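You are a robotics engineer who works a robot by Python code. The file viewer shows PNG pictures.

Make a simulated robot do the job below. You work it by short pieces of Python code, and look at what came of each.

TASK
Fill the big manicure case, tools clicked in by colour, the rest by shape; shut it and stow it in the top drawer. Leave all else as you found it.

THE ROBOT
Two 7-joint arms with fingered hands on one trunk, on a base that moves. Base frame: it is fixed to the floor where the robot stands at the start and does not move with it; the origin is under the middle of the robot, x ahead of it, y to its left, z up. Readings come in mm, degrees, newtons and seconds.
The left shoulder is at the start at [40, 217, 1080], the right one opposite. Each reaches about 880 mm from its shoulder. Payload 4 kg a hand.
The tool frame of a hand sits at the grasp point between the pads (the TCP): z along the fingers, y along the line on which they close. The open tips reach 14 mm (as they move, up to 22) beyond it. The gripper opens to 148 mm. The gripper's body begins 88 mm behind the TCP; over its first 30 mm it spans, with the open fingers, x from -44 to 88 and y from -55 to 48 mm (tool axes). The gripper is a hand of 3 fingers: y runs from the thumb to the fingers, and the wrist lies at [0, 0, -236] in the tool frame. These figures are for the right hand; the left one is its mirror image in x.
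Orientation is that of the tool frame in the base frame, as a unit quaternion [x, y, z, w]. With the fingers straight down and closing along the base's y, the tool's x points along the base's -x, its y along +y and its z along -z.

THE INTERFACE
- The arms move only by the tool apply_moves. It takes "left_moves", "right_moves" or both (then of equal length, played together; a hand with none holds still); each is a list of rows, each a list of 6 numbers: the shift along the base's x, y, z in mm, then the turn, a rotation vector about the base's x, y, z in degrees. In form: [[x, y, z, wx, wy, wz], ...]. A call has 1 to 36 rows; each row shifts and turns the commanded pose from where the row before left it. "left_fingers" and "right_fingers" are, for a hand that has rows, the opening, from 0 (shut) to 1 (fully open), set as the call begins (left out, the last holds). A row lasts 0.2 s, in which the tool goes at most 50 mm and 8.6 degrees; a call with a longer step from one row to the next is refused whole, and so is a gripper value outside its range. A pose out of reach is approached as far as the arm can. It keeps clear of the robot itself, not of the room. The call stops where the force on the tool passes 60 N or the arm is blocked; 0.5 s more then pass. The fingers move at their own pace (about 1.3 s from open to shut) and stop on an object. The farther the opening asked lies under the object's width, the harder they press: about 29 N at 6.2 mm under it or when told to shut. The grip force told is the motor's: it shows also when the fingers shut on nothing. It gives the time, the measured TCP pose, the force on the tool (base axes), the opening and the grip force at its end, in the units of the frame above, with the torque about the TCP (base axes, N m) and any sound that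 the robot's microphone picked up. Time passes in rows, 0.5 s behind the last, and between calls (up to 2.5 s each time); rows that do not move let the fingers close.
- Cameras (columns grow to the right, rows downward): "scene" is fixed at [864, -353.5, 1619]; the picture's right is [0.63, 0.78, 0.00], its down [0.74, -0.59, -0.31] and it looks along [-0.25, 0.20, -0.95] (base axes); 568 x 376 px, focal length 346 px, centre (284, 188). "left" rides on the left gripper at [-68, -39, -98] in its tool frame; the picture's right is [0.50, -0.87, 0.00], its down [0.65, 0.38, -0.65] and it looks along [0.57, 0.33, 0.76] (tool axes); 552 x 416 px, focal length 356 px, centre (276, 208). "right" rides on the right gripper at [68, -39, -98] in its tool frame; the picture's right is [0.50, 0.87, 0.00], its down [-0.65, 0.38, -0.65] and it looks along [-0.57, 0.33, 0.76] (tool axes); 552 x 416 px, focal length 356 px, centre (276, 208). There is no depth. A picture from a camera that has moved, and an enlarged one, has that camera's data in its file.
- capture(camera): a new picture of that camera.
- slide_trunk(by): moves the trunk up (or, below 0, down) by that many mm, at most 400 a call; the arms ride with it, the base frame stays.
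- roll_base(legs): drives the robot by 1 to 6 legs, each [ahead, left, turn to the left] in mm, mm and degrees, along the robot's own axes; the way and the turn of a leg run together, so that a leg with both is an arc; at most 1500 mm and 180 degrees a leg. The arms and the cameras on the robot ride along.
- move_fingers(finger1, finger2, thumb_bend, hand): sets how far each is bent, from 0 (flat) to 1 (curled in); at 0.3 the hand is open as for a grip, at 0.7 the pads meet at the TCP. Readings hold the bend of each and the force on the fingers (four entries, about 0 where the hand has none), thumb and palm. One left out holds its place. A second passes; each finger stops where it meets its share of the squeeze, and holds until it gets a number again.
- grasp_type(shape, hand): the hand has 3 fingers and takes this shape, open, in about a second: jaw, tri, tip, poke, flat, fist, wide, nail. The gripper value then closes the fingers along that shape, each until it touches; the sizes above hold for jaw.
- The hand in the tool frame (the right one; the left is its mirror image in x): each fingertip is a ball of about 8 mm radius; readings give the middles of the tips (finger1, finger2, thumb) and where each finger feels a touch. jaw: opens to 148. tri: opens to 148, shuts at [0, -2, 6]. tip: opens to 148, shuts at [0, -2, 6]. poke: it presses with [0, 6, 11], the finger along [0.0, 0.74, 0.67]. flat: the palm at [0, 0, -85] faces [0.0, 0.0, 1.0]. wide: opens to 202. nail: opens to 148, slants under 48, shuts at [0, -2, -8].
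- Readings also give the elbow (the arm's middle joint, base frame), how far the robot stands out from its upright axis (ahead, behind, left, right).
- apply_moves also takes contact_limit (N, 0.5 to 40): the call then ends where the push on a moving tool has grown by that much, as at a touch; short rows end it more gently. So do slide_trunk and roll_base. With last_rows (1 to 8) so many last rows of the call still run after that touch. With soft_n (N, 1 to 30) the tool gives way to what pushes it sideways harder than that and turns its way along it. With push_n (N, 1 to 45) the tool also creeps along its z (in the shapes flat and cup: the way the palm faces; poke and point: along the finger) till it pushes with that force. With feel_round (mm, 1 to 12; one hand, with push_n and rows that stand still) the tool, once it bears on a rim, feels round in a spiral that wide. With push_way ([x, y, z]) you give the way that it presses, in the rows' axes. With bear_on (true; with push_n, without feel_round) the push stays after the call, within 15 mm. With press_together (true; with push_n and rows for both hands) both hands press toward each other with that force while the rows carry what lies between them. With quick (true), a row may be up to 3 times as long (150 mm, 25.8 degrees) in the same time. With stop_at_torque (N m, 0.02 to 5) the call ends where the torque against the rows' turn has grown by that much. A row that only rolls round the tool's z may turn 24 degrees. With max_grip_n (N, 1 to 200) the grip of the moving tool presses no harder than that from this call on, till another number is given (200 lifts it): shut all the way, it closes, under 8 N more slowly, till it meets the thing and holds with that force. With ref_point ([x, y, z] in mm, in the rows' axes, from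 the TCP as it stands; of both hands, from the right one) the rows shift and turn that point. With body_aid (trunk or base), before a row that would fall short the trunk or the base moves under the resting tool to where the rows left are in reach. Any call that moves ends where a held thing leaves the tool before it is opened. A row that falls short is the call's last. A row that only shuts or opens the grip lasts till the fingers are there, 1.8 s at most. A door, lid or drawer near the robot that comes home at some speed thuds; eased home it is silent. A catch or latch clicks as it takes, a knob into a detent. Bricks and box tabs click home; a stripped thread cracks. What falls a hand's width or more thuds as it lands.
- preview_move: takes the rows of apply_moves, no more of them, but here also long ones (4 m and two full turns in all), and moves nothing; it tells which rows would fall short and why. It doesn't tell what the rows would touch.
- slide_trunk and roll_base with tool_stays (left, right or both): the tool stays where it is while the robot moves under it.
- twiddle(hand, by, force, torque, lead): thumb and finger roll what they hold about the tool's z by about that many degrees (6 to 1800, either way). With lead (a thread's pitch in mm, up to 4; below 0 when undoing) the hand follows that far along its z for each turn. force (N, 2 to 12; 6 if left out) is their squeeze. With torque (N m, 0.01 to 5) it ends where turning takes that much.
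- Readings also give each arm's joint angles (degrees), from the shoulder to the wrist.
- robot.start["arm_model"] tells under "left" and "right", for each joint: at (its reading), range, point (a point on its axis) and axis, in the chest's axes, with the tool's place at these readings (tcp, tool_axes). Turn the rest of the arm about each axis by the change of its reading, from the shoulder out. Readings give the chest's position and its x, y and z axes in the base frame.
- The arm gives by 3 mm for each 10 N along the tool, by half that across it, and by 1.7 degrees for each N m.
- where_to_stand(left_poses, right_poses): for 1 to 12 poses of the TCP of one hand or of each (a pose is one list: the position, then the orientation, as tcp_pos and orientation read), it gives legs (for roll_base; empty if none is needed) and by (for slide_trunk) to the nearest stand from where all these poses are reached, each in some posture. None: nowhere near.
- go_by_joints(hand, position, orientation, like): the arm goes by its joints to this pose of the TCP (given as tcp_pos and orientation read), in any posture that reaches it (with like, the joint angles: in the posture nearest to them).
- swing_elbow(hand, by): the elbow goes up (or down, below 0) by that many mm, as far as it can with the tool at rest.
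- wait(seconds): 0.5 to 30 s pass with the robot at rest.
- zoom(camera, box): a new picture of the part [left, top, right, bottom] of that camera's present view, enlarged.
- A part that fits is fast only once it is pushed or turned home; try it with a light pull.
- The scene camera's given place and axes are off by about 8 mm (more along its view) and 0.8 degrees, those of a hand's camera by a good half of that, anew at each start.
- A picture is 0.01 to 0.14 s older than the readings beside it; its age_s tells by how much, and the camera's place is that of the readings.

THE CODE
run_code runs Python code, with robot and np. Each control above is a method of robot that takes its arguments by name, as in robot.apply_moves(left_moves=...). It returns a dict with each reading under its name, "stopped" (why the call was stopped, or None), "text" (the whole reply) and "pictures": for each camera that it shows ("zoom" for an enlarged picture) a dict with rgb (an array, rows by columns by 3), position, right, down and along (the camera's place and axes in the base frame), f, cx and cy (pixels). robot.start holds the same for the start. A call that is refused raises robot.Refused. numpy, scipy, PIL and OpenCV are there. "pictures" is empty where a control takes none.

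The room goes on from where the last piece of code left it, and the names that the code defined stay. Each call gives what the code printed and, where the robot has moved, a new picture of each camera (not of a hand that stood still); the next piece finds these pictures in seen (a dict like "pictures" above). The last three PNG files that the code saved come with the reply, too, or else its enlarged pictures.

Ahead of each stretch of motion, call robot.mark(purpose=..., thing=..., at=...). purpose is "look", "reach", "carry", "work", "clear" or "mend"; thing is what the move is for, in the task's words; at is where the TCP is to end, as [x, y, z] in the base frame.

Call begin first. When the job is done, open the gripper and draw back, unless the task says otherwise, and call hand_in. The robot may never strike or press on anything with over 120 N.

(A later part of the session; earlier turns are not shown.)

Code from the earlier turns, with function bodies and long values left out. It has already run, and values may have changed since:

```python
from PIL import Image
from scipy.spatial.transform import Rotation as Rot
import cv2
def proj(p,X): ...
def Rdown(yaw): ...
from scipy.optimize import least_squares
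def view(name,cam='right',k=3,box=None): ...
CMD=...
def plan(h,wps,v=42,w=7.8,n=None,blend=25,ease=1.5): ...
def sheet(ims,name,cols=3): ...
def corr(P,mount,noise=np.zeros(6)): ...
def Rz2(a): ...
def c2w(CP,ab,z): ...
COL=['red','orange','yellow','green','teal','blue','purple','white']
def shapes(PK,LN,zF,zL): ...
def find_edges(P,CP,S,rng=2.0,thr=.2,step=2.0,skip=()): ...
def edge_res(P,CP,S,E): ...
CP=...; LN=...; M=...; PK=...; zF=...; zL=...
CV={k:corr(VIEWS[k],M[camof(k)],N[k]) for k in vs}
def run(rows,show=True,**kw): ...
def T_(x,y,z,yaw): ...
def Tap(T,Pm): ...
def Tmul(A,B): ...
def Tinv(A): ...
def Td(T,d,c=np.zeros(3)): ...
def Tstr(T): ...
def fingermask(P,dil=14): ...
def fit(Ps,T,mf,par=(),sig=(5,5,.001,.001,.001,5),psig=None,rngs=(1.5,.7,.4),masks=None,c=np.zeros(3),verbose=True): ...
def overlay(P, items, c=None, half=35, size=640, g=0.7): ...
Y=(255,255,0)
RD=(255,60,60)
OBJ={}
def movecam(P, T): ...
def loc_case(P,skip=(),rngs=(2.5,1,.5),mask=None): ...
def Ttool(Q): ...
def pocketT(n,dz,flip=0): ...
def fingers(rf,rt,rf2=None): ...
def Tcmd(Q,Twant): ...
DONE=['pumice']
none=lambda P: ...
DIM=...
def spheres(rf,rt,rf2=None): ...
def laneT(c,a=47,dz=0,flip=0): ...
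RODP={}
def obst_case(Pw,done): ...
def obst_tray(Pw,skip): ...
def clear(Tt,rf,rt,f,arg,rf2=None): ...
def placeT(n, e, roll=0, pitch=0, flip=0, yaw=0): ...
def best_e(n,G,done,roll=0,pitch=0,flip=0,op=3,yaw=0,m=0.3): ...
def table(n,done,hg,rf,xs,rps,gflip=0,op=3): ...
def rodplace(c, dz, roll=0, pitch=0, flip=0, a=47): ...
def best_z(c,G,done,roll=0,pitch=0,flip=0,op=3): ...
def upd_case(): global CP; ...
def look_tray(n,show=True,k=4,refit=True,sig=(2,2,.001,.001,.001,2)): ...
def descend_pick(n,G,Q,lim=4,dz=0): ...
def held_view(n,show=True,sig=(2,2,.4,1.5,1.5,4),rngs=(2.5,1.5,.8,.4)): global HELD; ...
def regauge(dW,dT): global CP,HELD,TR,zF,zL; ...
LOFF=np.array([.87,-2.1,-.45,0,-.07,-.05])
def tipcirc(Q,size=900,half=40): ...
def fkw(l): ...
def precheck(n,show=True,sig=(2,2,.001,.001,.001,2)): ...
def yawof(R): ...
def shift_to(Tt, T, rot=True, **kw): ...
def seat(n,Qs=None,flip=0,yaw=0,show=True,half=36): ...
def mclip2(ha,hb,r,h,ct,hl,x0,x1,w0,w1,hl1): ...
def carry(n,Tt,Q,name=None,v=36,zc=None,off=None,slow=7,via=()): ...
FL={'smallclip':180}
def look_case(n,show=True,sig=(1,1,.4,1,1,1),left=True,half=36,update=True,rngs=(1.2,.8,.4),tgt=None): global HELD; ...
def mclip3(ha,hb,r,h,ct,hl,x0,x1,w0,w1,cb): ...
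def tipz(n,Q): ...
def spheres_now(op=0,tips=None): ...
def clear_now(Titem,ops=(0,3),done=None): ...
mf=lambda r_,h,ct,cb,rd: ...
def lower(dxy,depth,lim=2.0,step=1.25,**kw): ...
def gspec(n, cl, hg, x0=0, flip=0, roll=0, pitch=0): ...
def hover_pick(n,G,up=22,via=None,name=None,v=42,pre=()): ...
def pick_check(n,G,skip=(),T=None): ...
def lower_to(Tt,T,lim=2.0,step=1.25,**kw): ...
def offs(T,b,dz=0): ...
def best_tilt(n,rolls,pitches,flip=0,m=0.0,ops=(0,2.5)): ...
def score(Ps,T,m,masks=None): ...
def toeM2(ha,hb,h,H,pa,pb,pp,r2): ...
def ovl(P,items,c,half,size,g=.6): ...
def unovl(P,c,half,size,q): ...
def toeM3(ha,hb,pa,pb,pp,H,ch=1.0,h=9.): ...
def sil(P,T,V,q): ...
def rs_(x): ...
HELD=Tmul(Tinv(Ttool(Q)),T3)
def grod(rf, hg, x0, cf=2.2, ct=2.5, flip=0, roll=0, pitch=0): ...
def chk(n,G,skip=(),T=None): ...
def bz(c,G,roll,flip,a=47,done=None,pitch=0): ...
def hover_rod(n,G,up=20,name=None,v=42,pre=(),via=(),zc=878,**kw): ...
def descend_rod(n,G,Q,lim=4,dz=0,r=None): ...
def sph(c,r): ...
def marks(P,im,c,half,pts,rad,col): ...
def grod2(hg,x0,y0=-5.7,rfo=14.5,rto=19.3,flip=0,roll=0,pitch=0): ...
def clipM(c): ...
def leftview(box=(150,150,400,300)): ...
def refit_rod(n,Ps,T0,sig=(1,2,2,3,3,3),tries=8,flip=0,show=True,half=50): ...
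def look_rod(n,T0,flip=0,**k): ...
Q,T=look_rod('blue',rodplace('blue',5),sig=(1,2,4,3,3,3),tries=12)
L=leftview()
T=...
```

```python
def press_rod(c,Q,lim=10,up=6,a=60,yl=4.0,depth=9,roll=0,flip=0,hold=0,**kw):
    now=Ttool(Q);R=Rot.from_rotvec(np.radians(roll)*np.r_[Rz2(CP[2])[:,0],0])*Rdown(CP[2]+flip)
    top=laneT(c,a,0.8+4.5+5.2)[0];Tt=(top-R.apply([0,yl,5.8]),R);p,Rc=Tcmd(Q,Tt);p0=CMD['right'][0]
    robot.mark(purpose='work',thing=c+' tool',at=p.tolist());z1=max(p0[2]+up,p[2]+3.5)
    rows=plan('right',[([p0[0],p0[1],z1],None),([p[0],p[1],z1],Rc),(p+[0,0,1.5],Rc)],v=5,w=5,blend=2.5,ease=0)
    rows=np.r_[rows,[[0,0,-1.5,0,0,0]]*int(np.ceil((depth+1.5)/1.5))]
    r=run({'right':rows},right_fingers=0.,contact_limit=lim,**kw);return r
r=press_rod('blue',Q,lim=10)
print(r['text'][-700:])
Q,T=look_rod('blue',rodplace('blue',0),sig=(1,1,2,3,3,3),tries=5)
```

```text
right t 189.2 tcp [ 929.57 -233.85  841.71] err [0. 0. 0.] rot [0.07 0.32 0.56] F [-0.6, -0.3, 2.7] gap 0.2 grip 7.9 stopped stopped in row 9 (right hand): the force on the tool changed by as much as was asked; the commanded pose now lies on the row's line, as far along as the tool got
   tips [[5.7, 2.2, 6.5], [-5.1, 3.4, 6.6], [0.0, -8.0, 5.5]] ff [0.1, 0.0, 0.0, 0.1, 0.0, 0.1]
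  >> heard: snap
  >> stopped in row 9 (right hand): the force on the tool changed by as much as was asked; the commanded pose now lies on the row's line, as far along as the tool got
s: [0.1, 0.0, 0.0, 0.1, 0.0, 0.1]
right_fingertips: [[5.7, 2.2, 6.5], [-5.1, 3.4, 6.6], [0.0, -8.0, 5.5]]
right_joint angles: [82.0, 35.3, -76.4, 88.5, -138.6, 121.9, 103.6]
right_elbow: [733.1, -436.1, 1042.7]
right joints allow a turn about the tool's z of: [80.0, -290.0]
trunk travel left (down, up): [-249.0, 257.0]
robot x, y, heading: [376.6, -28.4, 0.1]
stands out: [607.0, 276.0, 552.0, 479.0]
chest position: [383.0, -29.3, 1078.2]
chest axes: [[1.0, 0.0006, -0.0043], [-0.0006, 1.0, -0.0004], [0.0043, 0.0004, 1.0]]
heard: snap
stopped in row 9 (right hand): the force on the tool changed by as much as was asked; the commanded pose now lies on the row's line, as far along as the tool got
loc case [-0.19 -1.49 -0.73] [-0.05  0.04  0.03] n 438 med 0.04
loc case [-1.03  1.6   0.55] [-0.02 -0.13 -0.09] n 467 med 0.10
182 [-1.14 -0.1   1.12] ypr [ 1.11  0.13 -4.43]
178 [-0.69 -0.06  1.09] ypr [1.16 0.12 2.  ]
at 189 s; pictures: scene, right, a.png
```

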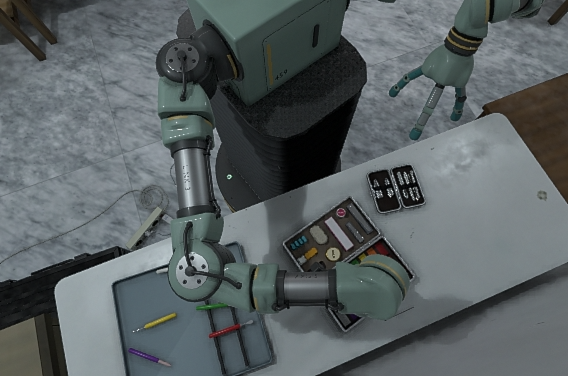

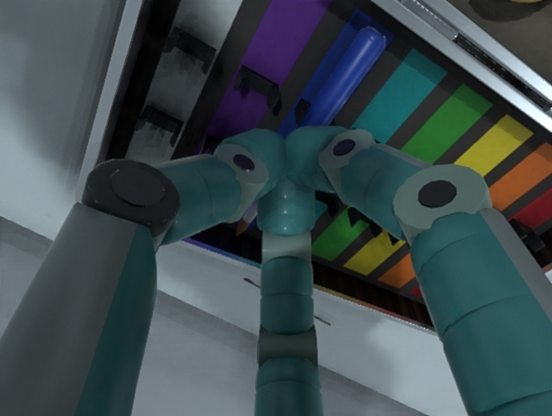

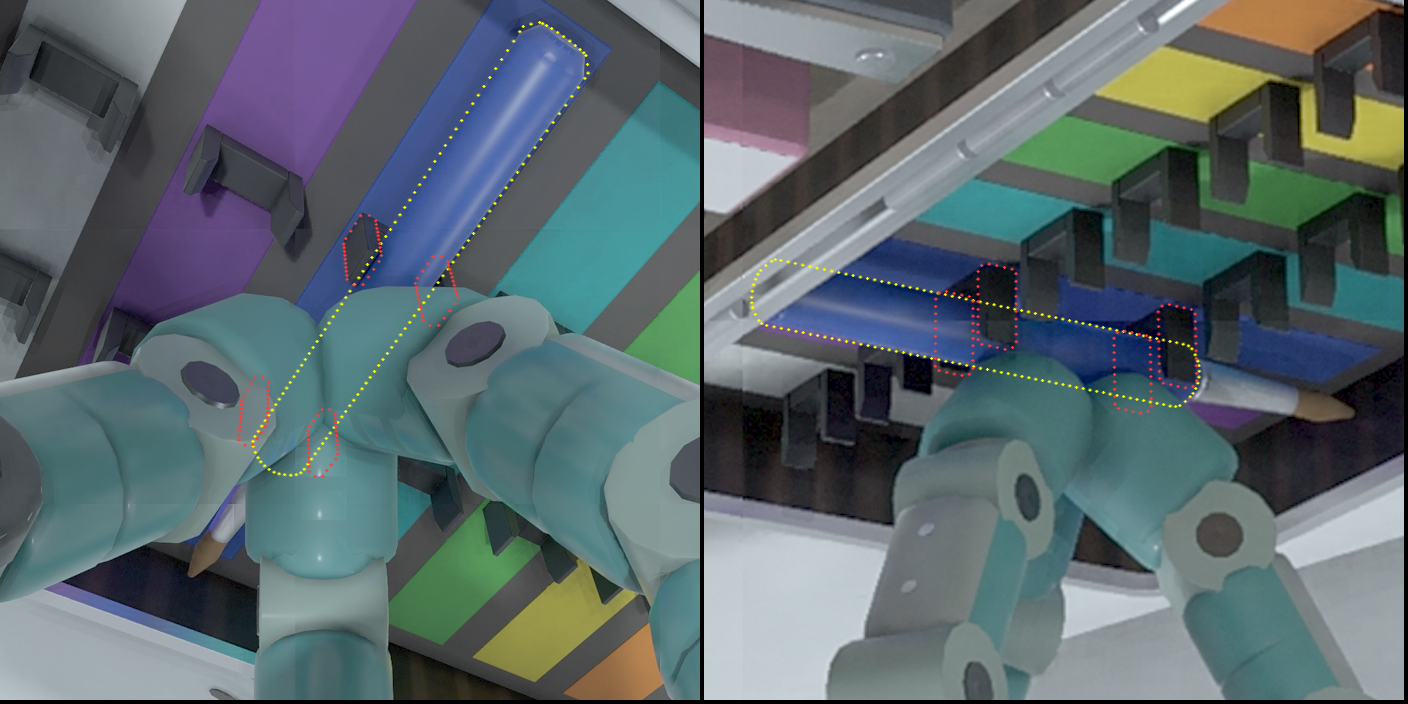

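```python
DONE.append('blue');RODP['blue']=T;OBJ['blue']['on']=0
_spheres0=spheres
def spheres(rf,rt,rf2=None): return [s-[0,0,2.3] for s in _spheres0(rf,rt,rf2)]
def bz(c,G,roll,flip,a=47,done=None,pitch=0,op=(4,2.5)):
    done=DONE if done is None else done
    for dz in np.arange(0,22,.5):
        Tt=Tmul(rodplace(c,dz,roll,pitch,flip,a),G[0]);cc=clear(Tt,G[1]+op[0],G[2]+op[1],obst_case,done)+clear(Tt,G[1],G[2],obst_case,done)
        if min(cc)[0]>=0: return (roll,float(dz),min(cc)[1])
Gh=grod2(-2.0,0,y0=-5.0)   # as held
print('blue',bz('blue',Gh,0,0,done=DONE[:-1]))
for a in(44,47,50):
    print(a,'red',[bz('red',Gh,r_,0,a) for r_ in(0,10,15,20,25)],'\n   180',[bz('red',Gh,r_,180,a) for r_ in(10,15,20,25)])
G=grod2(-1.8,1.3,y0=-5.9,rfo=13.3,rto=19.5);chk('red',G);chk('orange',G)
for x0 in(10,12,14): chk('green',grod2(-1.8,x0,y0=-5.9,rfo=13.3,rto=19.5))
```

```text
blue (0, 11.5, 'clip')
44 red [(0, 19.5, 'wall'), (10, 17.0, 'wall'), (15, 15.5, 'wall'), (20, 16.0, 'clip'), (25, 17.0, 'clip')] 
   180 [(10, 17.0, 'wall'), (15, 15.5, 'wall'), (20, 14.5, 'wall'), (25, 14.0, 'clip')]
47 red [(0, 19.5, 'wall'), (10, 17.0, 'wall'), (15, 15.5, 'wall'), (20, 16.0, 'clip'), (25, 17.0, 'clip')] 
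   180 [(10, 17.0, 'wall'), (15, 15.5, 'wall'), (20, 14.5, 'clip'), (25, 15.5, 'clip')]
50 red [(0, 19.5, 'wall'), (10, 17.0, 'wall'), (15, 15.5, 'wall'), (20, 16.0, 'clip'), (25, 17.0, 'clip')] 
   180 [(10, 17.0, 'wall'), (15, 15.5, 'wall'), (20, 16.0, 'clip'), (25, 17.0, 'clip')]
red yaw 70 [ 9.  16.3 13.3 19.5] open [(0.6, 'rail35'), (0.5, 'rail85'), (3.5, 'floor')] shut [(3.6, 'rail35'), (3.5, 'rail85'), (3.6, 'floor')]
orange yaw 70 [ 9.  16.3 13.3 19.5] open [(0.5, 'rail35'), (0.5, 'rail85'), (3.9, 'floor')] shut [(3.5, 'rail35'), (3.5, 'rail85'), (3.9, 'floor')]
green yaw 58 [ 9.  16.3 13.3 19.5] open [(-0.6, 'rail35'), (2.5, 'rail85'), (3.8, 'floor')] shut [(2.0, 'rail35'), (4.3, 'floor'), (3.9, 'floor')]
green yaw 58 [ 9.  16.3 13.3 19.5] open [(0.9, 'rail35'), (0.8, 'rail85'), (3.8, 'floor')] shut [(3.7, 'rail35'), (4.0, 'rail85'), (3.9, 'floor')]
green yaw 58 [ 9.  16.3 13.3 19.5] open [(2.6, 'rail35'), (-0.7, 'rail85'), (3.8, 'floor')] shut [(4.3, 'floor'), (2.5, 'rail85'), (3.9, 'floor')]
at 189 s; pictures: none, as the robot has not moved
```

```python
OFF=np.array([0.3,-2.0,-0.5])
hover_rod('red',G,up=15,right_fingers=float(2*(13.3-8)/148),zc=876)
fingers(G[3],G[4])
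upd_case();Q=look_tray('red')
```

```text
right t 193.4 tcp [ 816.45 -492.46  850.79] err [0.8  0.13 1.93] rot [-0.13 -0.14  0.46] F [0.7, 0.4, 0.3] gap 10.5 grip 0.1 stopped None
   tips [[11.1, 7.5, 5.8], [-12.1, 7.3, 5.9], [0.0, -12.7, 6.2]] ff [0.0, 0.0, 0.1, 0.0, 0.0, 0.0]
right t 194.3 tcp [ 816.67 -492.36  850.98] err [1.03 0.23 2.12] rot [-0.13 -0.16  0.46] F [0.02, -0.19, -0.28] gap 14.6 grip 0.0 stopped None
   tips [[11.1, 7.5, 5.8], [-12.1, 7.3, 5.9], [0.1, -21.5, 6.4]] ff [0.0, 0.0, 0.1, 0.1, 0.0, 0.0]
case [ 872.74 -193.05   -3.82] moved [ 0.51 -0.43 -0.06] n 787 med 0.05
loc tray [ 0.02 -1.28 -0.53] [ 0.02 -0.11 -0.02]
tool-cmd [ 0.84 -1.1   1.6 ]
fit [ 820.91 -497.87  828.81] ypr [69.79  0.1   1.46] d [-0.01 -0.05 -0.   -0.    0.    0.01] par [] n 137 med 0.02
at 194 s; pictures: scene, right, a.png
```

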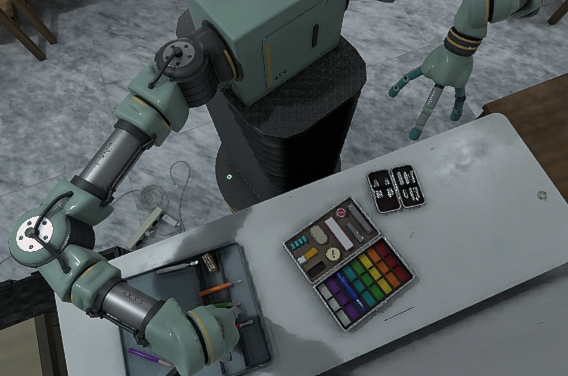

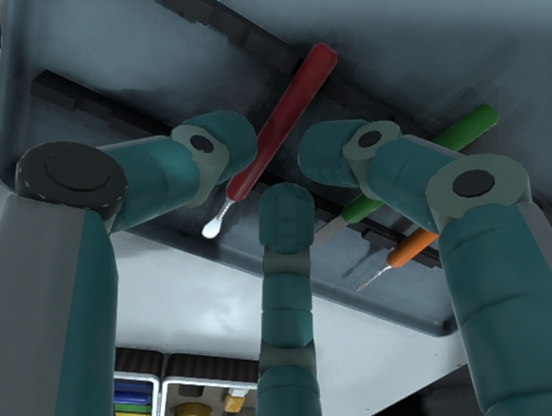

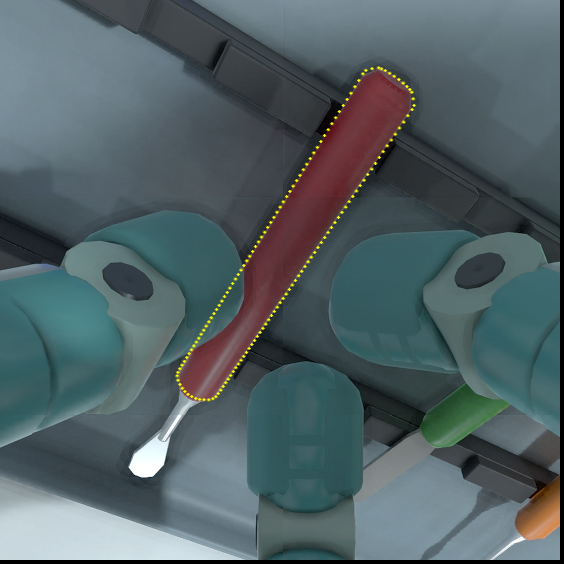

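```python
def level(T):
    e=T[1].as_euler('ZYX');return (T[0],Rot.from_euler('ZYX',[e[0],e[1],0]))
OBJ['red']['T']=level(OBJ['red']['T'])
descend_rod('red',G,Q,lim=3)
Q=precheck('red')
```

```text
right t 195.7 tcp [ 816.22 -493.56  831.7 ] err [ 1.24 -0.05  0.09] rot [-0.1   0.06  0.51] F [0.3, -0.3, 0.2] gap 14.7 grip 0.0 stopped None
   tips [[11.1, 7.5, 5.8], [-12.1, 7.3, 5.9], [0.1, -21.5, 6.4]] ff [0.0, 0.0, 0.0, 0.0, 0.0, 0.0]
loc tray [-0.24 -0.72  1.18] [-0.19 -0.15 -0.13]
fit [ 820.6  -497.67  828.81] ypr [70.02  0.1  -0.  ] d [-0.31  0.2  -0.    0.   -0.    0.23] par [] n 135 med 0.06
tool-cmd [ 0.59 -0.49  1.54] tips in thing [[-9.3, 13.5, -1.4], [13.9, 13.3, -1.5], [1.6, -15.5, -2.2]]
at 196 s; pictures: scene, right, a.png
```

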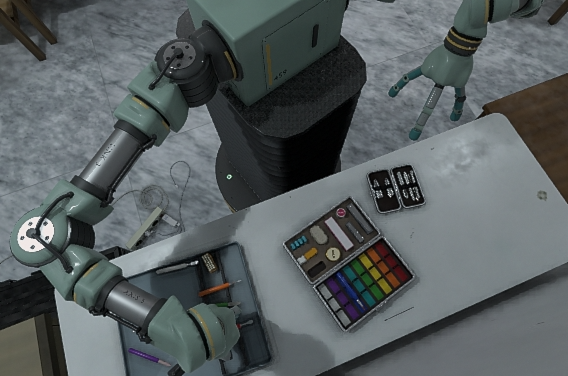

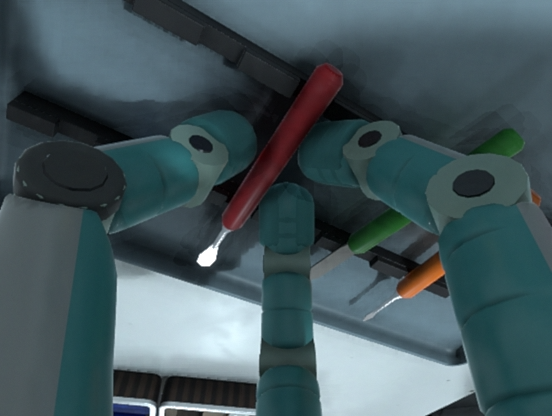

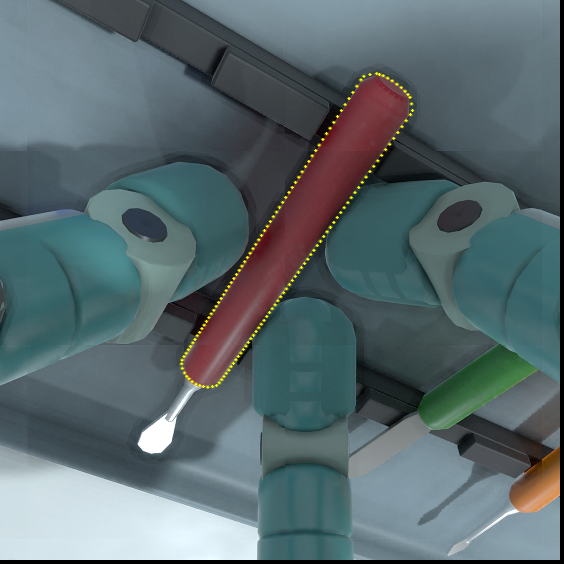

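```python
fingers(6.5,12.3)
Q=held_view('red',sig=(2,2,1,.1,1.5,4))
for ro in(10,14,18):
    print(ro,[(dz,min(clear_now(rodplace('red',dz,ro),(0,3)))) for dz in(12,13,14,15,16,17)])
```

```text
right t 196.9 tcp [ 816.37 -493.47  831.99] err [1.4  0.04 0.38] rot [-0.1   0.03  0.5 ] F [0.14, 0.1, 0.51] gap 6.7 grip 7.7 stopped None
   tips [[8.4, 6.6, 6.9], [-8.3, 6.5, 6.6], [-0.1, -13.6, 5.3]] ff [3.5, 3.8, 0.1, 0.0, 7.3, 0.0]
  >> right_touch: [[8.0, -0.6, 6.9], [-7.6, -0.6, 7.4], [0.4, -9.1, 6.4]]
loc tray [-0.36 -0.58  1.31] [-0.07 -0.22 -0.04]
fit [ 818.73 -496.61  828.01] ypr [69.67 -0.49 -1.57] d [-1.87  1.06 -0.81  0.01 -1.68 -0.35] par [] n 107 med 0.03
in tool [ 1.42 -3.88  5.41] ypr [-179.82    0.57  178.11] tips in thing [[-7.0, 10.5, -1.1], [9.7, 10.5, -0.9], [1.5, -9.7, -0.2]]
10 [(12, (-3.2, 'wall')), (13, (-2.3, 'wall')), (14, (-1.5, 'wall')), (15, (-0.6, 'wall')), (16, (0.4, 'wall')), (17, (1.3, 'wall'))]
14 [(12, (-2.3, 'wall')), (13, (-1.5, 'wall')), (14, (-0.6, 'wall')), (15, (0.3, 'wall')), (16, (1.2, 'wall')), (17, (2.2, 'wall'))]
18 [(12, (-2.5, 'clip')), (13, (-1.6, 'clip')), (14, (-0.8, 'clip')), (15, (0.1, 'clip')), (16, (1.1, 'clip')), (17, (2.0, 'clip'))]
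at 197 s; pictures: scene, right, a.png
```

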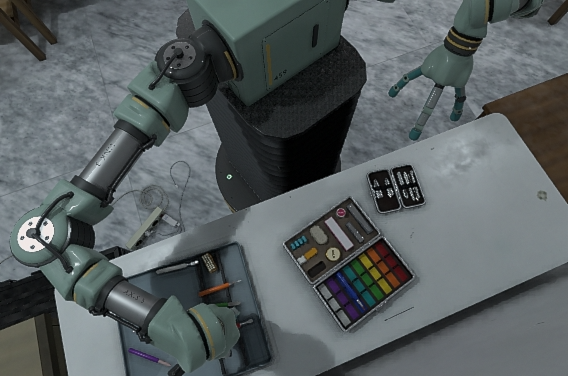

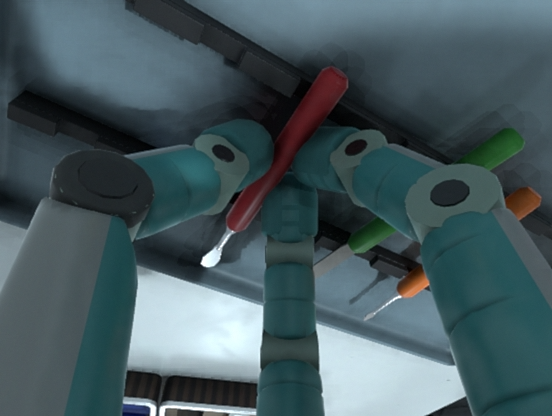

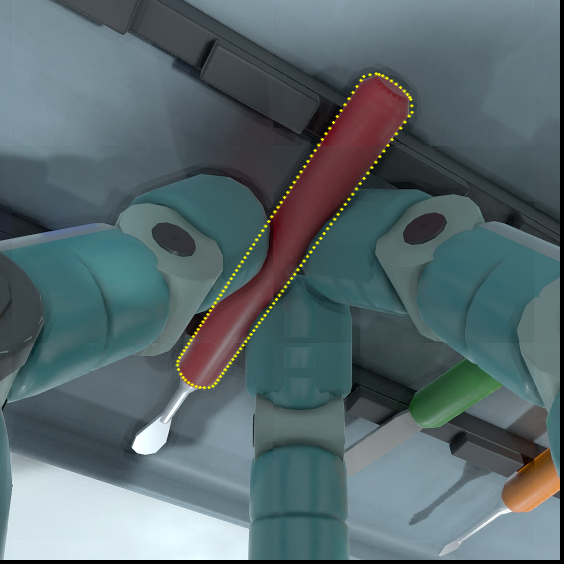

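```python
def fixroll():
    global HELD
    x=HELD[1].apply([1,0,0]);z=np.array([0,0,-1.]);z=z-x*(x@z);z/=np.linalg.norm(z);HELD=(HELD[0],Rot.from_matrix(np.c_[x,np.cross(z,x),z]))
fixroll()
Tt=rodplace('red',18.5,16)
r=carry('red',Tt,Q,'red tool',off=np.array([-.5,-2.0,0.]),zc=880)
if not r['stopped']:
    Q,T=look_case('red',sig=(1.5,1.5,1.5,2,2,2),rngs=(2,1.2,.8,.4),half=45,tgt=Tt)
```

```text
right t 201.5 tcp [ 927.93 -109.05  847.42] err [0.72 1.03 0.43] rot [-0.22 -0.05  0.32] F [-0.7, -0.1, 0.1] gap 6.8 grip 7.1 stopped None
   tips [[8.4, 6.6, 6.9], [-8.3, 6.5, 6.6], [-0.1, -13.6, 5.3]] ff [3.3, 3.8, 0.0, 0.0, 7.0, 0.0]
  >> right_touch: [[8.3, -0.5, 6.5], [-8.3, 0.0, 6.8], [-0.3, -9.0, 6.5]]
loc case [-0.6  -1.72 -1.42] [ 0.   -0.08 -0.  ] n 197 med 0.01
tool-cmd [ 0.01 -0.7  -1.08]
loc case [0.25 0.5  0.64] [-0.   -0.08 -0.15] n 346 med 0.12
carried [ 0.41  1.29 17.43] ypr [-0.23  0.04 15.55] 
seen    [ 0.14  1.   17.48] ypr [ 0.37  0.62 14.33]
target  [ 0.   0.  18.5] ypr [ 0.  0. 16.]
at 202 s; pictures: scene, right, a.png
```

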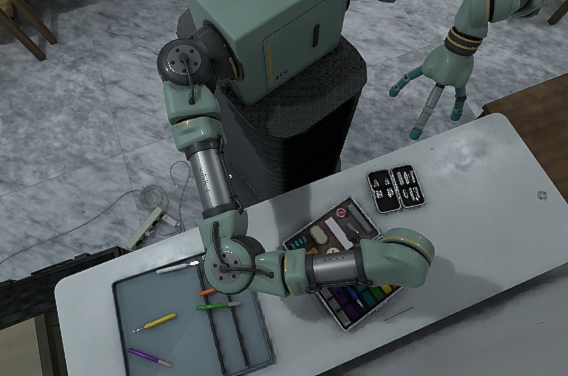

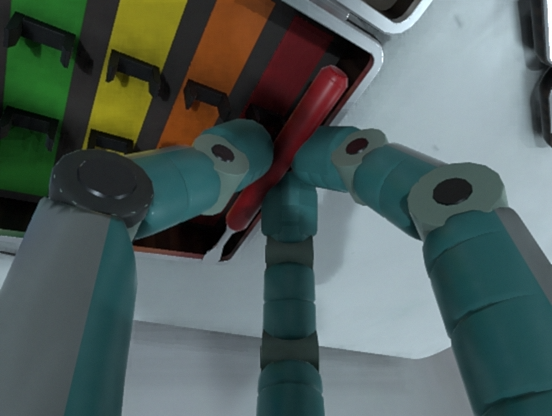

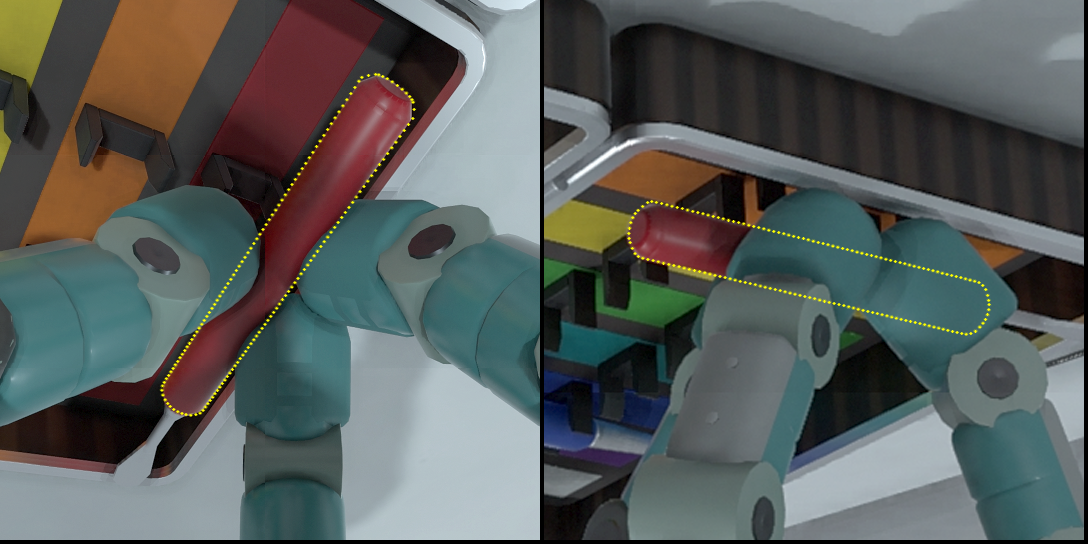

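```python
fixroll();T=Tmul(Ttool(Q),HELD)
def sidestep(T,db): return (T[0]+db*np.r_[Rz2(CP[2])[:,1],0],T[1])
Tt=sidestep(rodplace('red',13.3,16),-.7)
print(clear_now(Tt,(0,3)))
lower_to(Tt,T,lim=1.5,step=1.0)
Q,T=look_case('red',sig=(1,1,1,2,2,2),rngs=(1.2,.8,.4),half=45,tgt=Tt)
```

```text
[(-1.1, 'wall'), (-0.7, 'wall'), (-0.9, 'clip')]
lower [-0.31 -1.75 -4.14  0.4  -0.64 -0.37]
right t 202.9 tcp [ 926.26 -112.55  844.53] err [-0.65 -0.73  1.68] rot [-0.18 -0.01  0.16] F [-0.2, 0.4, 0.7] gap 6.7 grip 7.3 stopped None
   tips [[8.4, 6.6, 6.9], [-8.3, 6.5, 6.6], [-0.1, -13.6, 5.3]] ff [3.9, 3.8, 0.1, 0.0, 7.0, 0.0]
  >> right_touch: [[8.1, 1.3, 7.8], [-8.1, -0.1, 6.7], [-0.7, -9.2, 6.6]]
loc case [ 0.55 -0.79 -1.48] [ 0.    0.   -0.04] n 210 med 0.01
tool-cmd [-0.13 -1.49  0.21]
loc case [0.74 1.13 1.14] [-0.03 -0.1  -0.08] n 328 med 0.11
carried [-0.09 -1.49 14.59] ypr [-0.12 -0.03 16.05] 
seen    [-0.06 -1.35 14.38] ypr [ 0.4   0.69 14.46]
target  [ 0.  -0.7 13.3] ypr [ 0.  0. 16.]
at 203 s; pictures: scene, a.png
```

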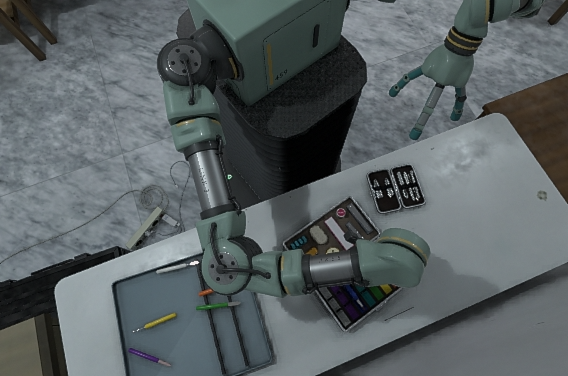

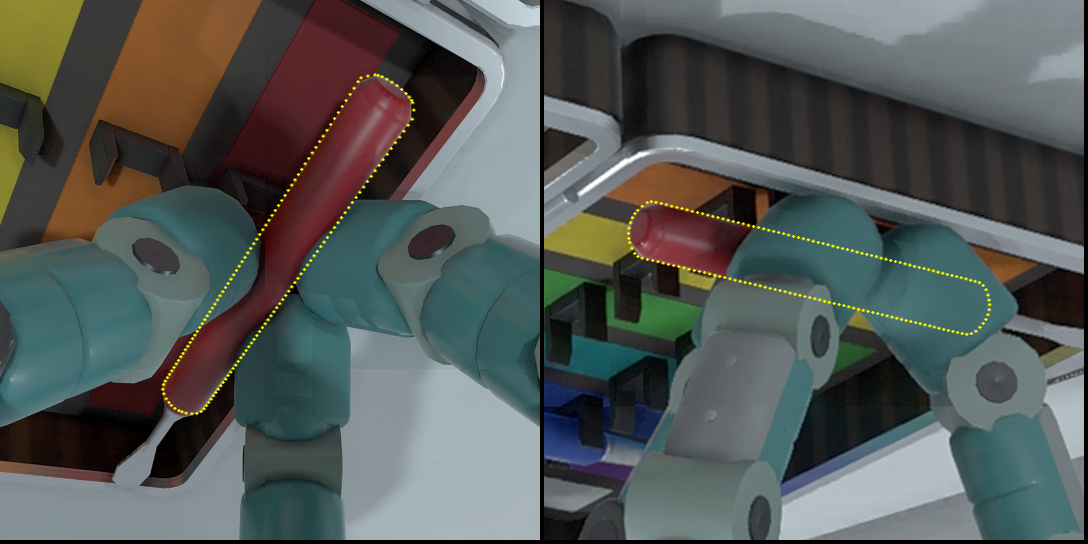

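```python
robot.mark(purpose='work',thing='red tool',at=CMD['right'][0].tolist())
fingers(13.3,18.0)
Q,T=look_rod('red',rodplace('red',1),sig=(1,2,3,3,3,3),tries=8)
```

```text
right t 203.9 tcp [ 926.58 -113.02  844.88] err [-0.33 -1.2   2.03] rot [-0.18 -0.04  0.19] F [-0.33, -0.91, 1.0] gap 13.7 grip 1.3 stopped None
   tips [[10.3, 6.8, 6.2], [-11.3, 6.1, 6.7], [0.5, -18.7, 4.7]] ff [0.6, 0.5, 0.0, 0.0, 1.5, 0.1]
  >> right_touch: [[8.2, 9.7, 16.5], [-7.2, 9.8, 15.7], [2.8, -20.3, 14.3]]
loc case [ 0.44 -0.94 -1.69] [-0.03  0.03 -0.04] n 203 med 0.02
loc case [0.39 0.89 1.13] [-0.03 -0.11 -0.13] n 320 med 0.11
210 [ 0.18 -0.56  1.67] ypr [-0.37  0.32 -1.58]
209 [ 0.21 -0.57  1.68] ypr [-0.38  0.3  -1.18]
at 204 s; pictures: scene, right, a.png
```

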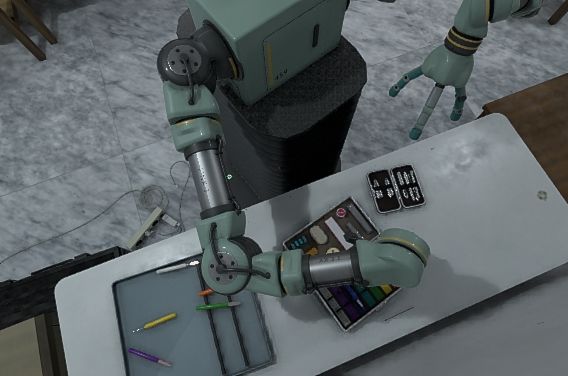

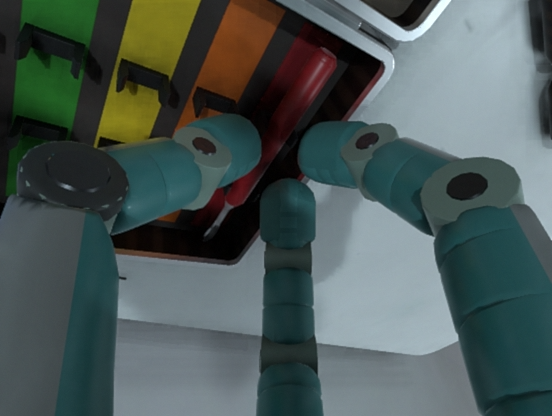

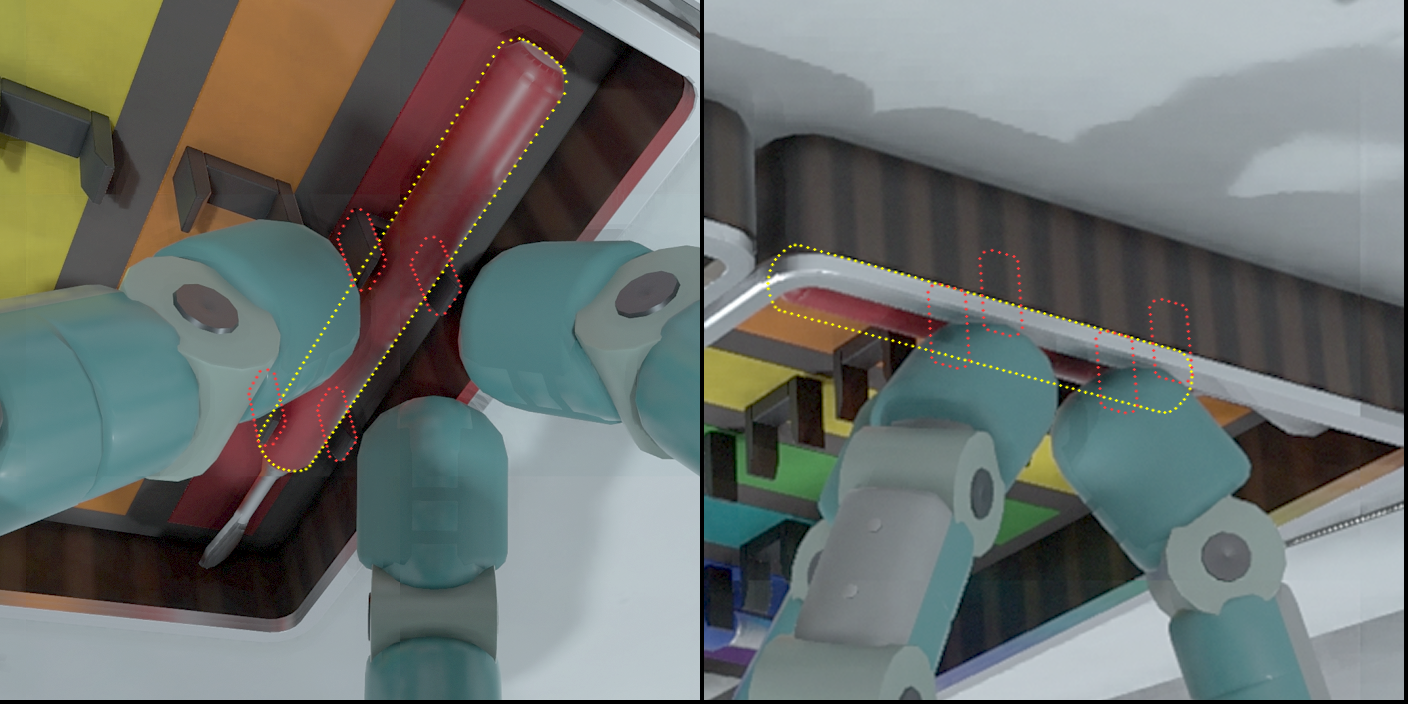

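```python
def pressT(c,a=60,yl=3.5,roll=0,flip=0):
    R=Rot.from_rotvec(np.radians(roll)*np.r_[Rz2(CP[2])[:,0],0])*Rdown(CP[2]+flip)
    return (laneT(c,a,1.1+4.5)[0]-R.apply([0,yl,13.1]),R)
def press_rod(c,Q,lim=9,up=4,depth=7,pre=(),**k):
    p,Rc=Tcmd(Q,pressT(c,**k));p0=CMD['right'][0]
    robot.mark(purpose='work',thing=c+' tool',at=p.tolist());z1=max(p0[2]+up,p[2]+3.5)
    rows=plan('right',[([p0[0],p0[1],z1],None),*pre,([p[0],p[1],z1],Rc),(p+[0,0,1.5],Rc)],v=5,w=5,blend=2.5,ease=0)
    rows=np.r_[rows,[[0,0,-1.5,0,0,0]]*int(np.ceil((depth+1.5)/1.5))]
    return run({'right':rows},right_fingers=0.,contact_limit=lim)
for ro in(0,5,10):
    Tp=pressT('red',roll=ro);print(ro,Tp[0]-Ttool(Q)[0],clear((Tp[0]-[0,0,1.5],Tp[1]),7,8,obst_case,DONE))
```

```text
0 [10.82 -4.71 -2.31] [(3.0, 'clip'), (3.0, 'clip'), (6.2, 'clip')]
5 [10.75 -5.84 -2.67] [(2.6, 'clip'), (2.6, 'clip'), (5.4, 'clip')]
10 [10.68 -6.93 -3.12] [(2.2, 'clip'), (2.2, 'clip'), (4.6, 'clip')]
at 204 s; pictures: none, as the robot has not moved
```

```python
r=press_rod('red',Q,roll=4)
Q,T=look_rod('red',rodplace('red',1),sig=(1,1,2,3,3,3),tries=4)
```

```text
right t 206.3 tcp [ 938.03 -116.15  841.87] err [0. 0. 0.] rot [0.07 0.09 0.48] F [0.0, -0.2, 2.1] gap 0.0 grip 8.6 stopped stopped in row 10 (right hand): the force on the tool changed by as much as was asked; the commanded pose now lies on the row's line, as far along as the tool got
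   tips [[6.2, 3.2, 7.4], [-5.3, 2.0, 6.9], [0.1, -7.4, 6.3]] ff [0.0, 0.1, 0.0, 0.0, 0.0, 0.0]
  >> heard: snap
  >> stopped in row 10 (right hand): the force on the tool changed by as much as was asked; the commanded pose now lies on the row's line, as far along as the tool got
loc case [ 0.14 -2.22 -1.  ] [ 0.04 -0.02  0.01] n 231 med 0.02
loc case [-2.93 -3.3  -2.76] [ 0.19  0.07 -0.59] n 370 med 0.15
176 [-0.78 -0.09  1.99] ypr [-0.12  0.22  5.65]
172 [-0.4  -0.08  2.01] ypr [-0.09  0.23  5.17]
at 206 s; pictures: scene, right, a.png
```

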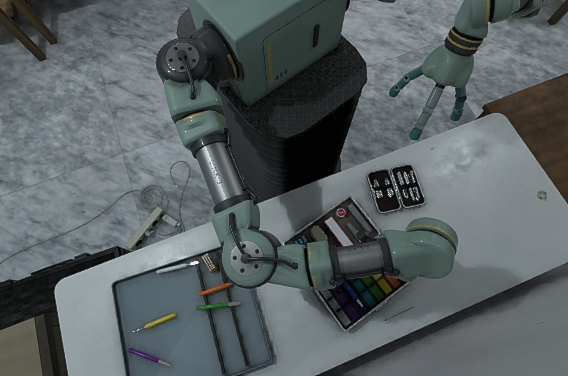

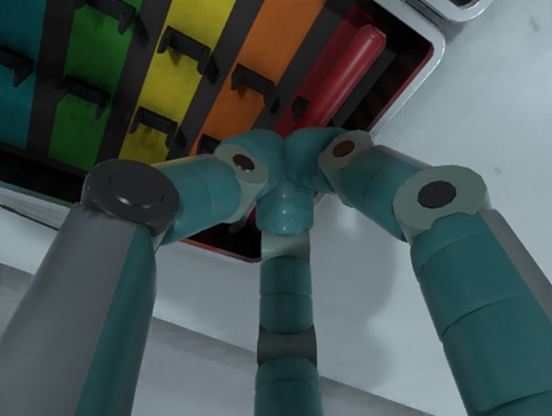

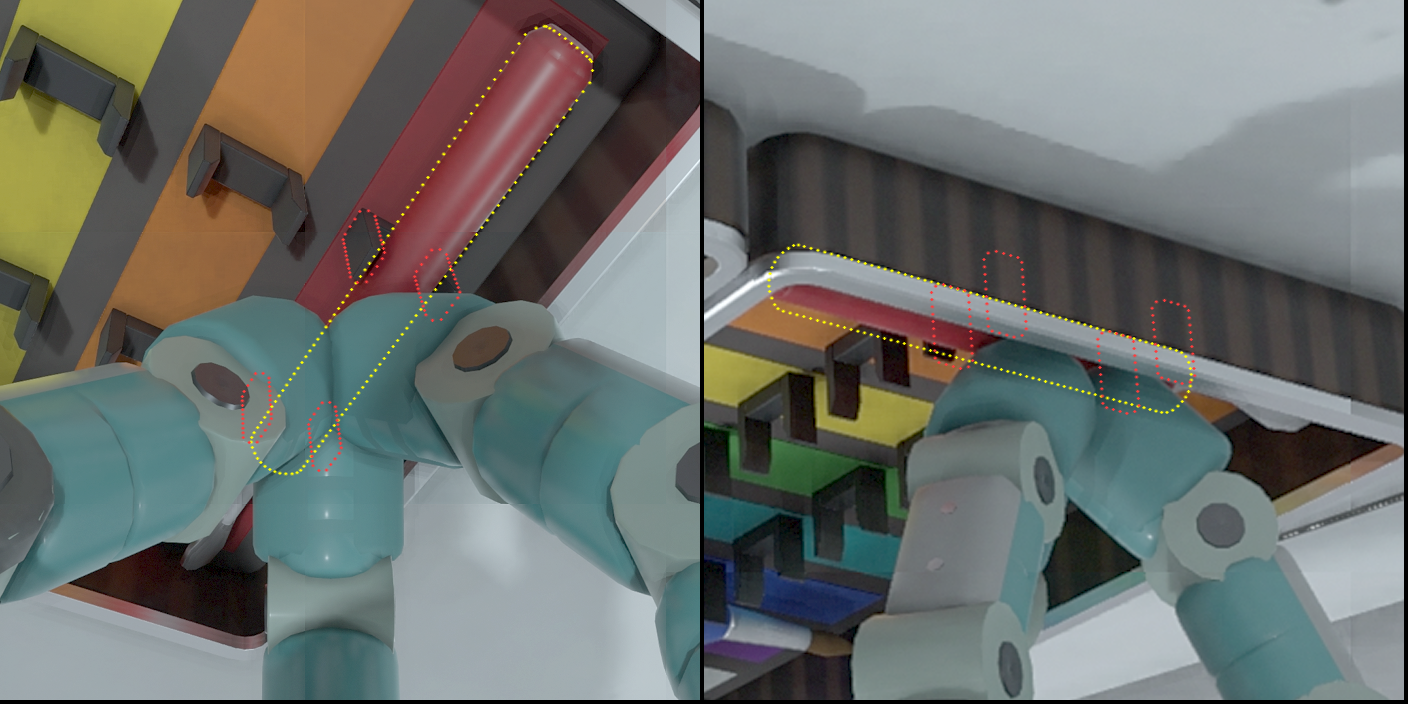

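```python
DONE.append('red');OBJ['red']['on']=0
OFF=np.array([0.6,-1.0,1.2])
OBJ['orange']['T']=level(OBJ['orange']['T'])
G=grod2(-2.0,1.0,y0=-5.6,rfo=13.3,rto=19.0)
hover_rod('orange',G,up=15,right_fingers=float(2*(13.3-8)/148),zc=876)
fingers(G[3],G[4])
upd_case();Q=look_tray('orange')
```

```text
right t 210.4 tcp [ 731.17 -465.37  846.08] err [ 0.02 -2.33 -0.86] rot [-0.25  0.04  0.19] F [-0.5, -0.8, 0.0] gap 10.0 grip 0.1 stopped None
   tips [[11.0, 7.3, 5.9], [-11.2, 6.7, 6.0], [-0.5, -13.4, 6.1]] ff [0.0, 0.0, 0.1, 0.1, 0.0, 0.0]
right t 211.3 tcp [ 731.32 -465.27  846.28] err [ 0.16 -2.22 -0.66] rot [-0.25  0.02  0.19] F [0.3, -0.09, -0.03] gap 13.4 grip 0.2 stopped None
   tips [[11.0, 7.3, 5.9], [-11.2, 6.7, 6.0], [0.2, -18.9, 5.5]] ff [0.1, 0.0, 0.0, 0.0, 0.1, 0.1]
case [ 872.74 -193.05   -3.82] moved [-0.  0.  0.] n 684 med 0.05
loc tray [ 0.84 -0.22  1.23] [ 0.   -0.14 -0.02]
tool-cmd [ 0.74 -2.46  0.61]
fit [ 736.63 -467.04  828.94] ypr [69.74 -0.01  0.  ] d [-0.04 -0.12  0.    0.   -0.   -0.05] par [] n 145 med 0.02
at 211 s; pictures: scene, right, a.png
```

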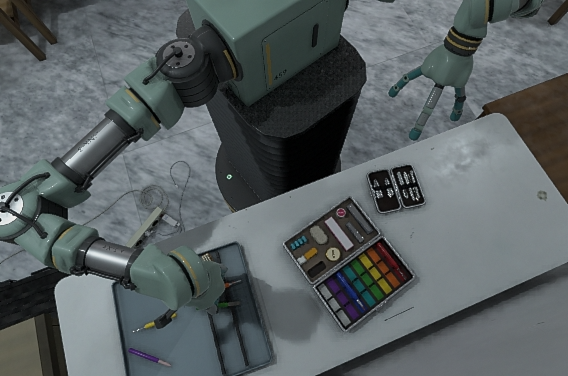

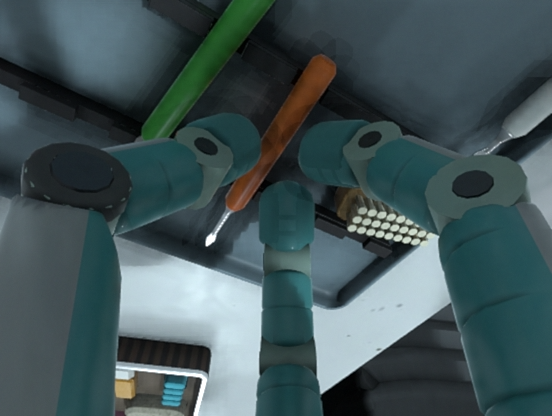

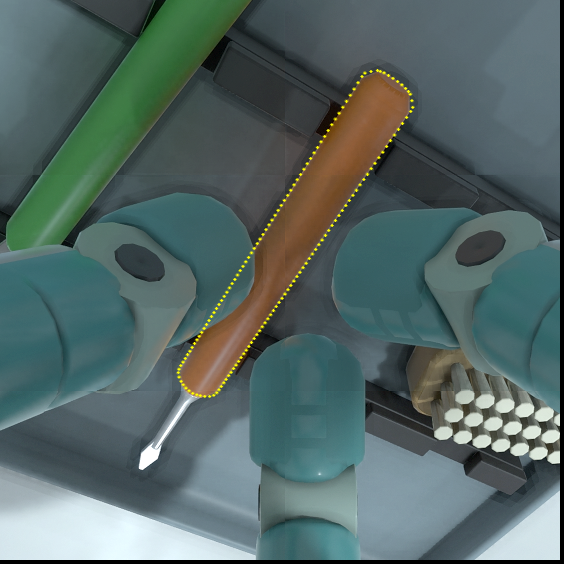

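```python
CV['t9']=Q
def grab_rod(n,G,Q):
    descend_rod(n,G,Q,lim=3);Q=precheck(n,show=False);z=tipz(n,Q)
    if not(-3.2<z[:2].mean()<-0.9): print('height off',z);return Q,False
    y=Tap(Tinv(Ttool(Q)),OBJ[n]['T'][0])[1];y=min(-4.4,y+.7)
    fingers(2*(y+10.4)-4.2,-y+10.4-3.3);Q=held_view(n,sig=(2,2,.6,.1,1.,4));fixroll();return Q,True
Q,ok=grab_rod('orange',G,Q)
```

```text
right t 212.6 tcp [ 732.55 -462.4   832.7 ] err [ 1.57 -0.69  0.16] rot [ 0.06 -0.06  0.48] F [0.2, 0.3, 0.0] gap 13.4 grip 0.0 stopped None
   tips [[11.0, 7.3, 5.9], [-11.2, 6.7, 6.0], [0.2, -18.9, 5.5]] ff [0.0, 0.0, 0.0, 0.0, 0.1, 0.1]
loc tray [-0.96 -1.25  0.87] [-0.01 -0.11  0.03]
fit [ 736.62 -467.05  828.94] ypr [69.77 -0.01 -0.  ] d [-0.   -0.01  0.    0.   -0.    0.03] par [] n 147 med 0.02
tool-cmd [ 0.47 -1.92  1.07] tips in thing [[-9.6, 13.3, -1.3], [12.6, 12.8, -1.3], [1.3, -12.9, -0.8]]
right t 213.7 tcp [ 732.88 -462.39  832.5 ] err [ 1.9  -0.68 -0.04] rot [ 0.07 -0.08  0.49] F [0.05, 0.1, 0.22] gap 6.6 grip 8.2 stopped None
   tips [[7.5, 5.0, 6.7], [-8.3, 5.1, 6.0], [0.1, -15.8, 6.8]] ff [4.0, 4.2, 0.1, 0.0, 8.0, 0.0]
  >> right_touch: [[8.9, -0.2, 5.7], [-7.6, -0.1, 6.3], [-0.3, -8.9, 6.2]]
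loc tray [-1.   -1.31  0.88] [ 0.   -0.05  0.03]
fit [ 735.34 -466.5   829.05] ypr [69.75 -0.01 -0.  ] d [-1.29  0.55  0.11  0.   -0.   -0.02] par [] n 125 med 0.02
in tool [ 1.47 -4.24  4.33] ypr [-179.76   -0.36 -179.94] tips in thing [[-6.1, 9.2, -2.4], [9.7, 9.4, -1.6], [1.4, -11.6, -2.5]]
at 214 s; pictures: scene, right, a.png
```

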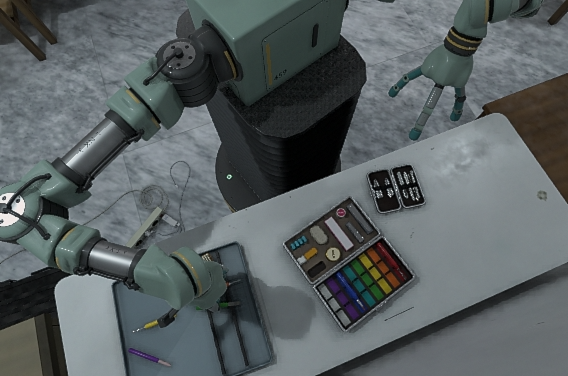

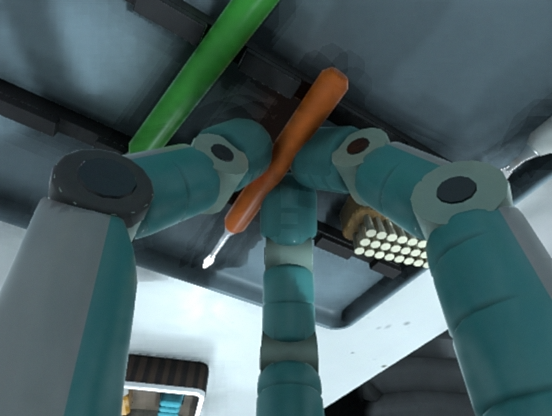

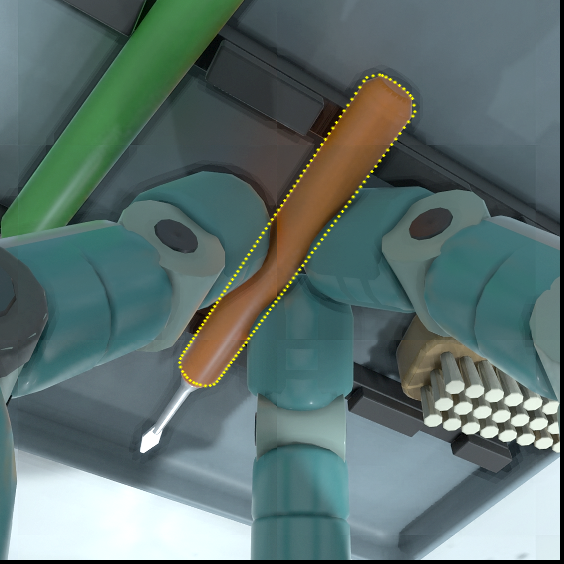

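```python
def rodhull(T):
    t=np.linspace(0,2*np.pi,12,endpoint=False);return Tap(T,np.array([[x,r*np.cos(a),r*np.sin(a)] for x,r in((-35,5.2),(36,5.2),(65,4.2)) for a in t]))
def rodmask(P,Ts):
    m=np.zeros(P['rgb'].shape[:2],np.uint8)
    for T in Ts:
        V=rodhull(T)
        if ((V-P['position'])@P['along']).min()>15: cv2.fillConvexPoly(m,cv2.convexHull(np.clip(proj(P,V),-9000,9000).astype(np.int32)),1)
    return m>0
def seatedT(n): return pocketT(n,-7.5,FL.get(n,0)) if n in DIM else rodplace(n,1.2,flip=FL.get(n,0))
def loc_case(P,skip=(),rngs=(2.5,1,.5),mask=None,extra=()):
    S=shapes(PK,LN,zF,zL);x=np.zeros(6);mask=fingermask(P) if mask is None else mask
    mask=mask|rodmask(P,[seatedT(n) for n in DONE if n in COL]+list(extra));skip=[n for n in skip if n not in COL]
    def Q(x): return movecam(P,Td(T_(0,0,0,0),x,P['position']))
    for rng in rngs:
        E=find_edges(Q(x),CP,S,rng,skip=skip,step=1.5)
        E={n:uv[~mask[uv[:,1].astype(int),uv[:,0].astype(int)]] for n,uv in E.items()};E={n:u for n,u in E.items() if len(u)}
        s0=max(.1,rng/4)
        def fn(x):
            e=edge_res(Q(x),CP,S,E)/s0;return np.r_[np.sign(e)*np.sqrt(np.log1p(e*e))*.6,x/P.get('sig',np.array([1.5,1.5,1.5,.2,.2,.2]))]
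        x=least_squares(fn,x,max_nfev=30).x
    e=edge_res(Q(x),CP,S,E);print('loc case',Q(x)['position']-P['position'],x[3:],'n',len(e),'med %.2f'%np.median(np.abs(e)));return Q(x)
def leftview(box=(150,150,400,300)):
    L=view('lx','left',k=5,box=list(box));L=corr(L,M['l'],LOFF*[1,1,1,0,0,0]+[0,1,.4,0,0,0]);L['sig']=np.array([.7,.7,.7,.1,.1,.1])
    return loc_case(L,mask=fingermask(L,4),skip=DONE,rngs=(1.5,1,.6))
Tt=rodplace('orange',14.5)
print([(dz,min(clear_now(rodplace('orange',dz),(0,3)))) for dz in(10,11,12,13)])
r=carry('orange',Tt,Q,'orange tool',off=np.array([-.3,-1.3,-.5]),zc=876)
if not r['stopped']:
    Q,T=look_case('orange',sig=(1.5,1.5,1.5,.1,2,2),rngs=(2,1.2,.8,.4),half=45,tgt=Tt)
```

```text
[(10, (-1.8, 'clip')), (11, (-0.8, 'clip')), (12, (0.2, 'clip')), (13, (1.2, 'clip'))]
right t 218.5 tcp [ 926.58 -134.8   842.53] err [ 1.03 -2.61  0.96] rot [-0.18 -0.16  0.59] F [0.5, -1.1, 0.2] gap 6.4 grip 7.8 stopped None
   tips [[7.5, 5.0, 6.7], [-8.3, 5.1, 6.0], [0.1, -15.8, 6.8]] ff [4.0, 4.3, 0.0, 0.0, 8.0, 0.0]
  >> right_touch: [[6.9, -0.4, 5.7], [-8.1, -1.1, 6.4], [-0.7, -9.6, 5.7]]
loc case [-0.72 -1.93 -1.83] [-0.02 -0.06  0.09] n 297 med 0.04
tool-cmd [ 0.26 -4.6  -0.93]
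loc case [-0.32  0.18 -0.66] [ 0.   -0.04  0.06] n 307 med 0.09
carried [ 0.79 -3.27 14.08] ypr [ 0.03 -0.03 -0.15] 
seen    [ 1.02 -3.55 14.28] ypr [-1.11 -0.52 -0.11]
target  [ 0.   0.  14.5] ypr [0. 0. 0.]
at 218 s; pictures: scene, right, a.png
```

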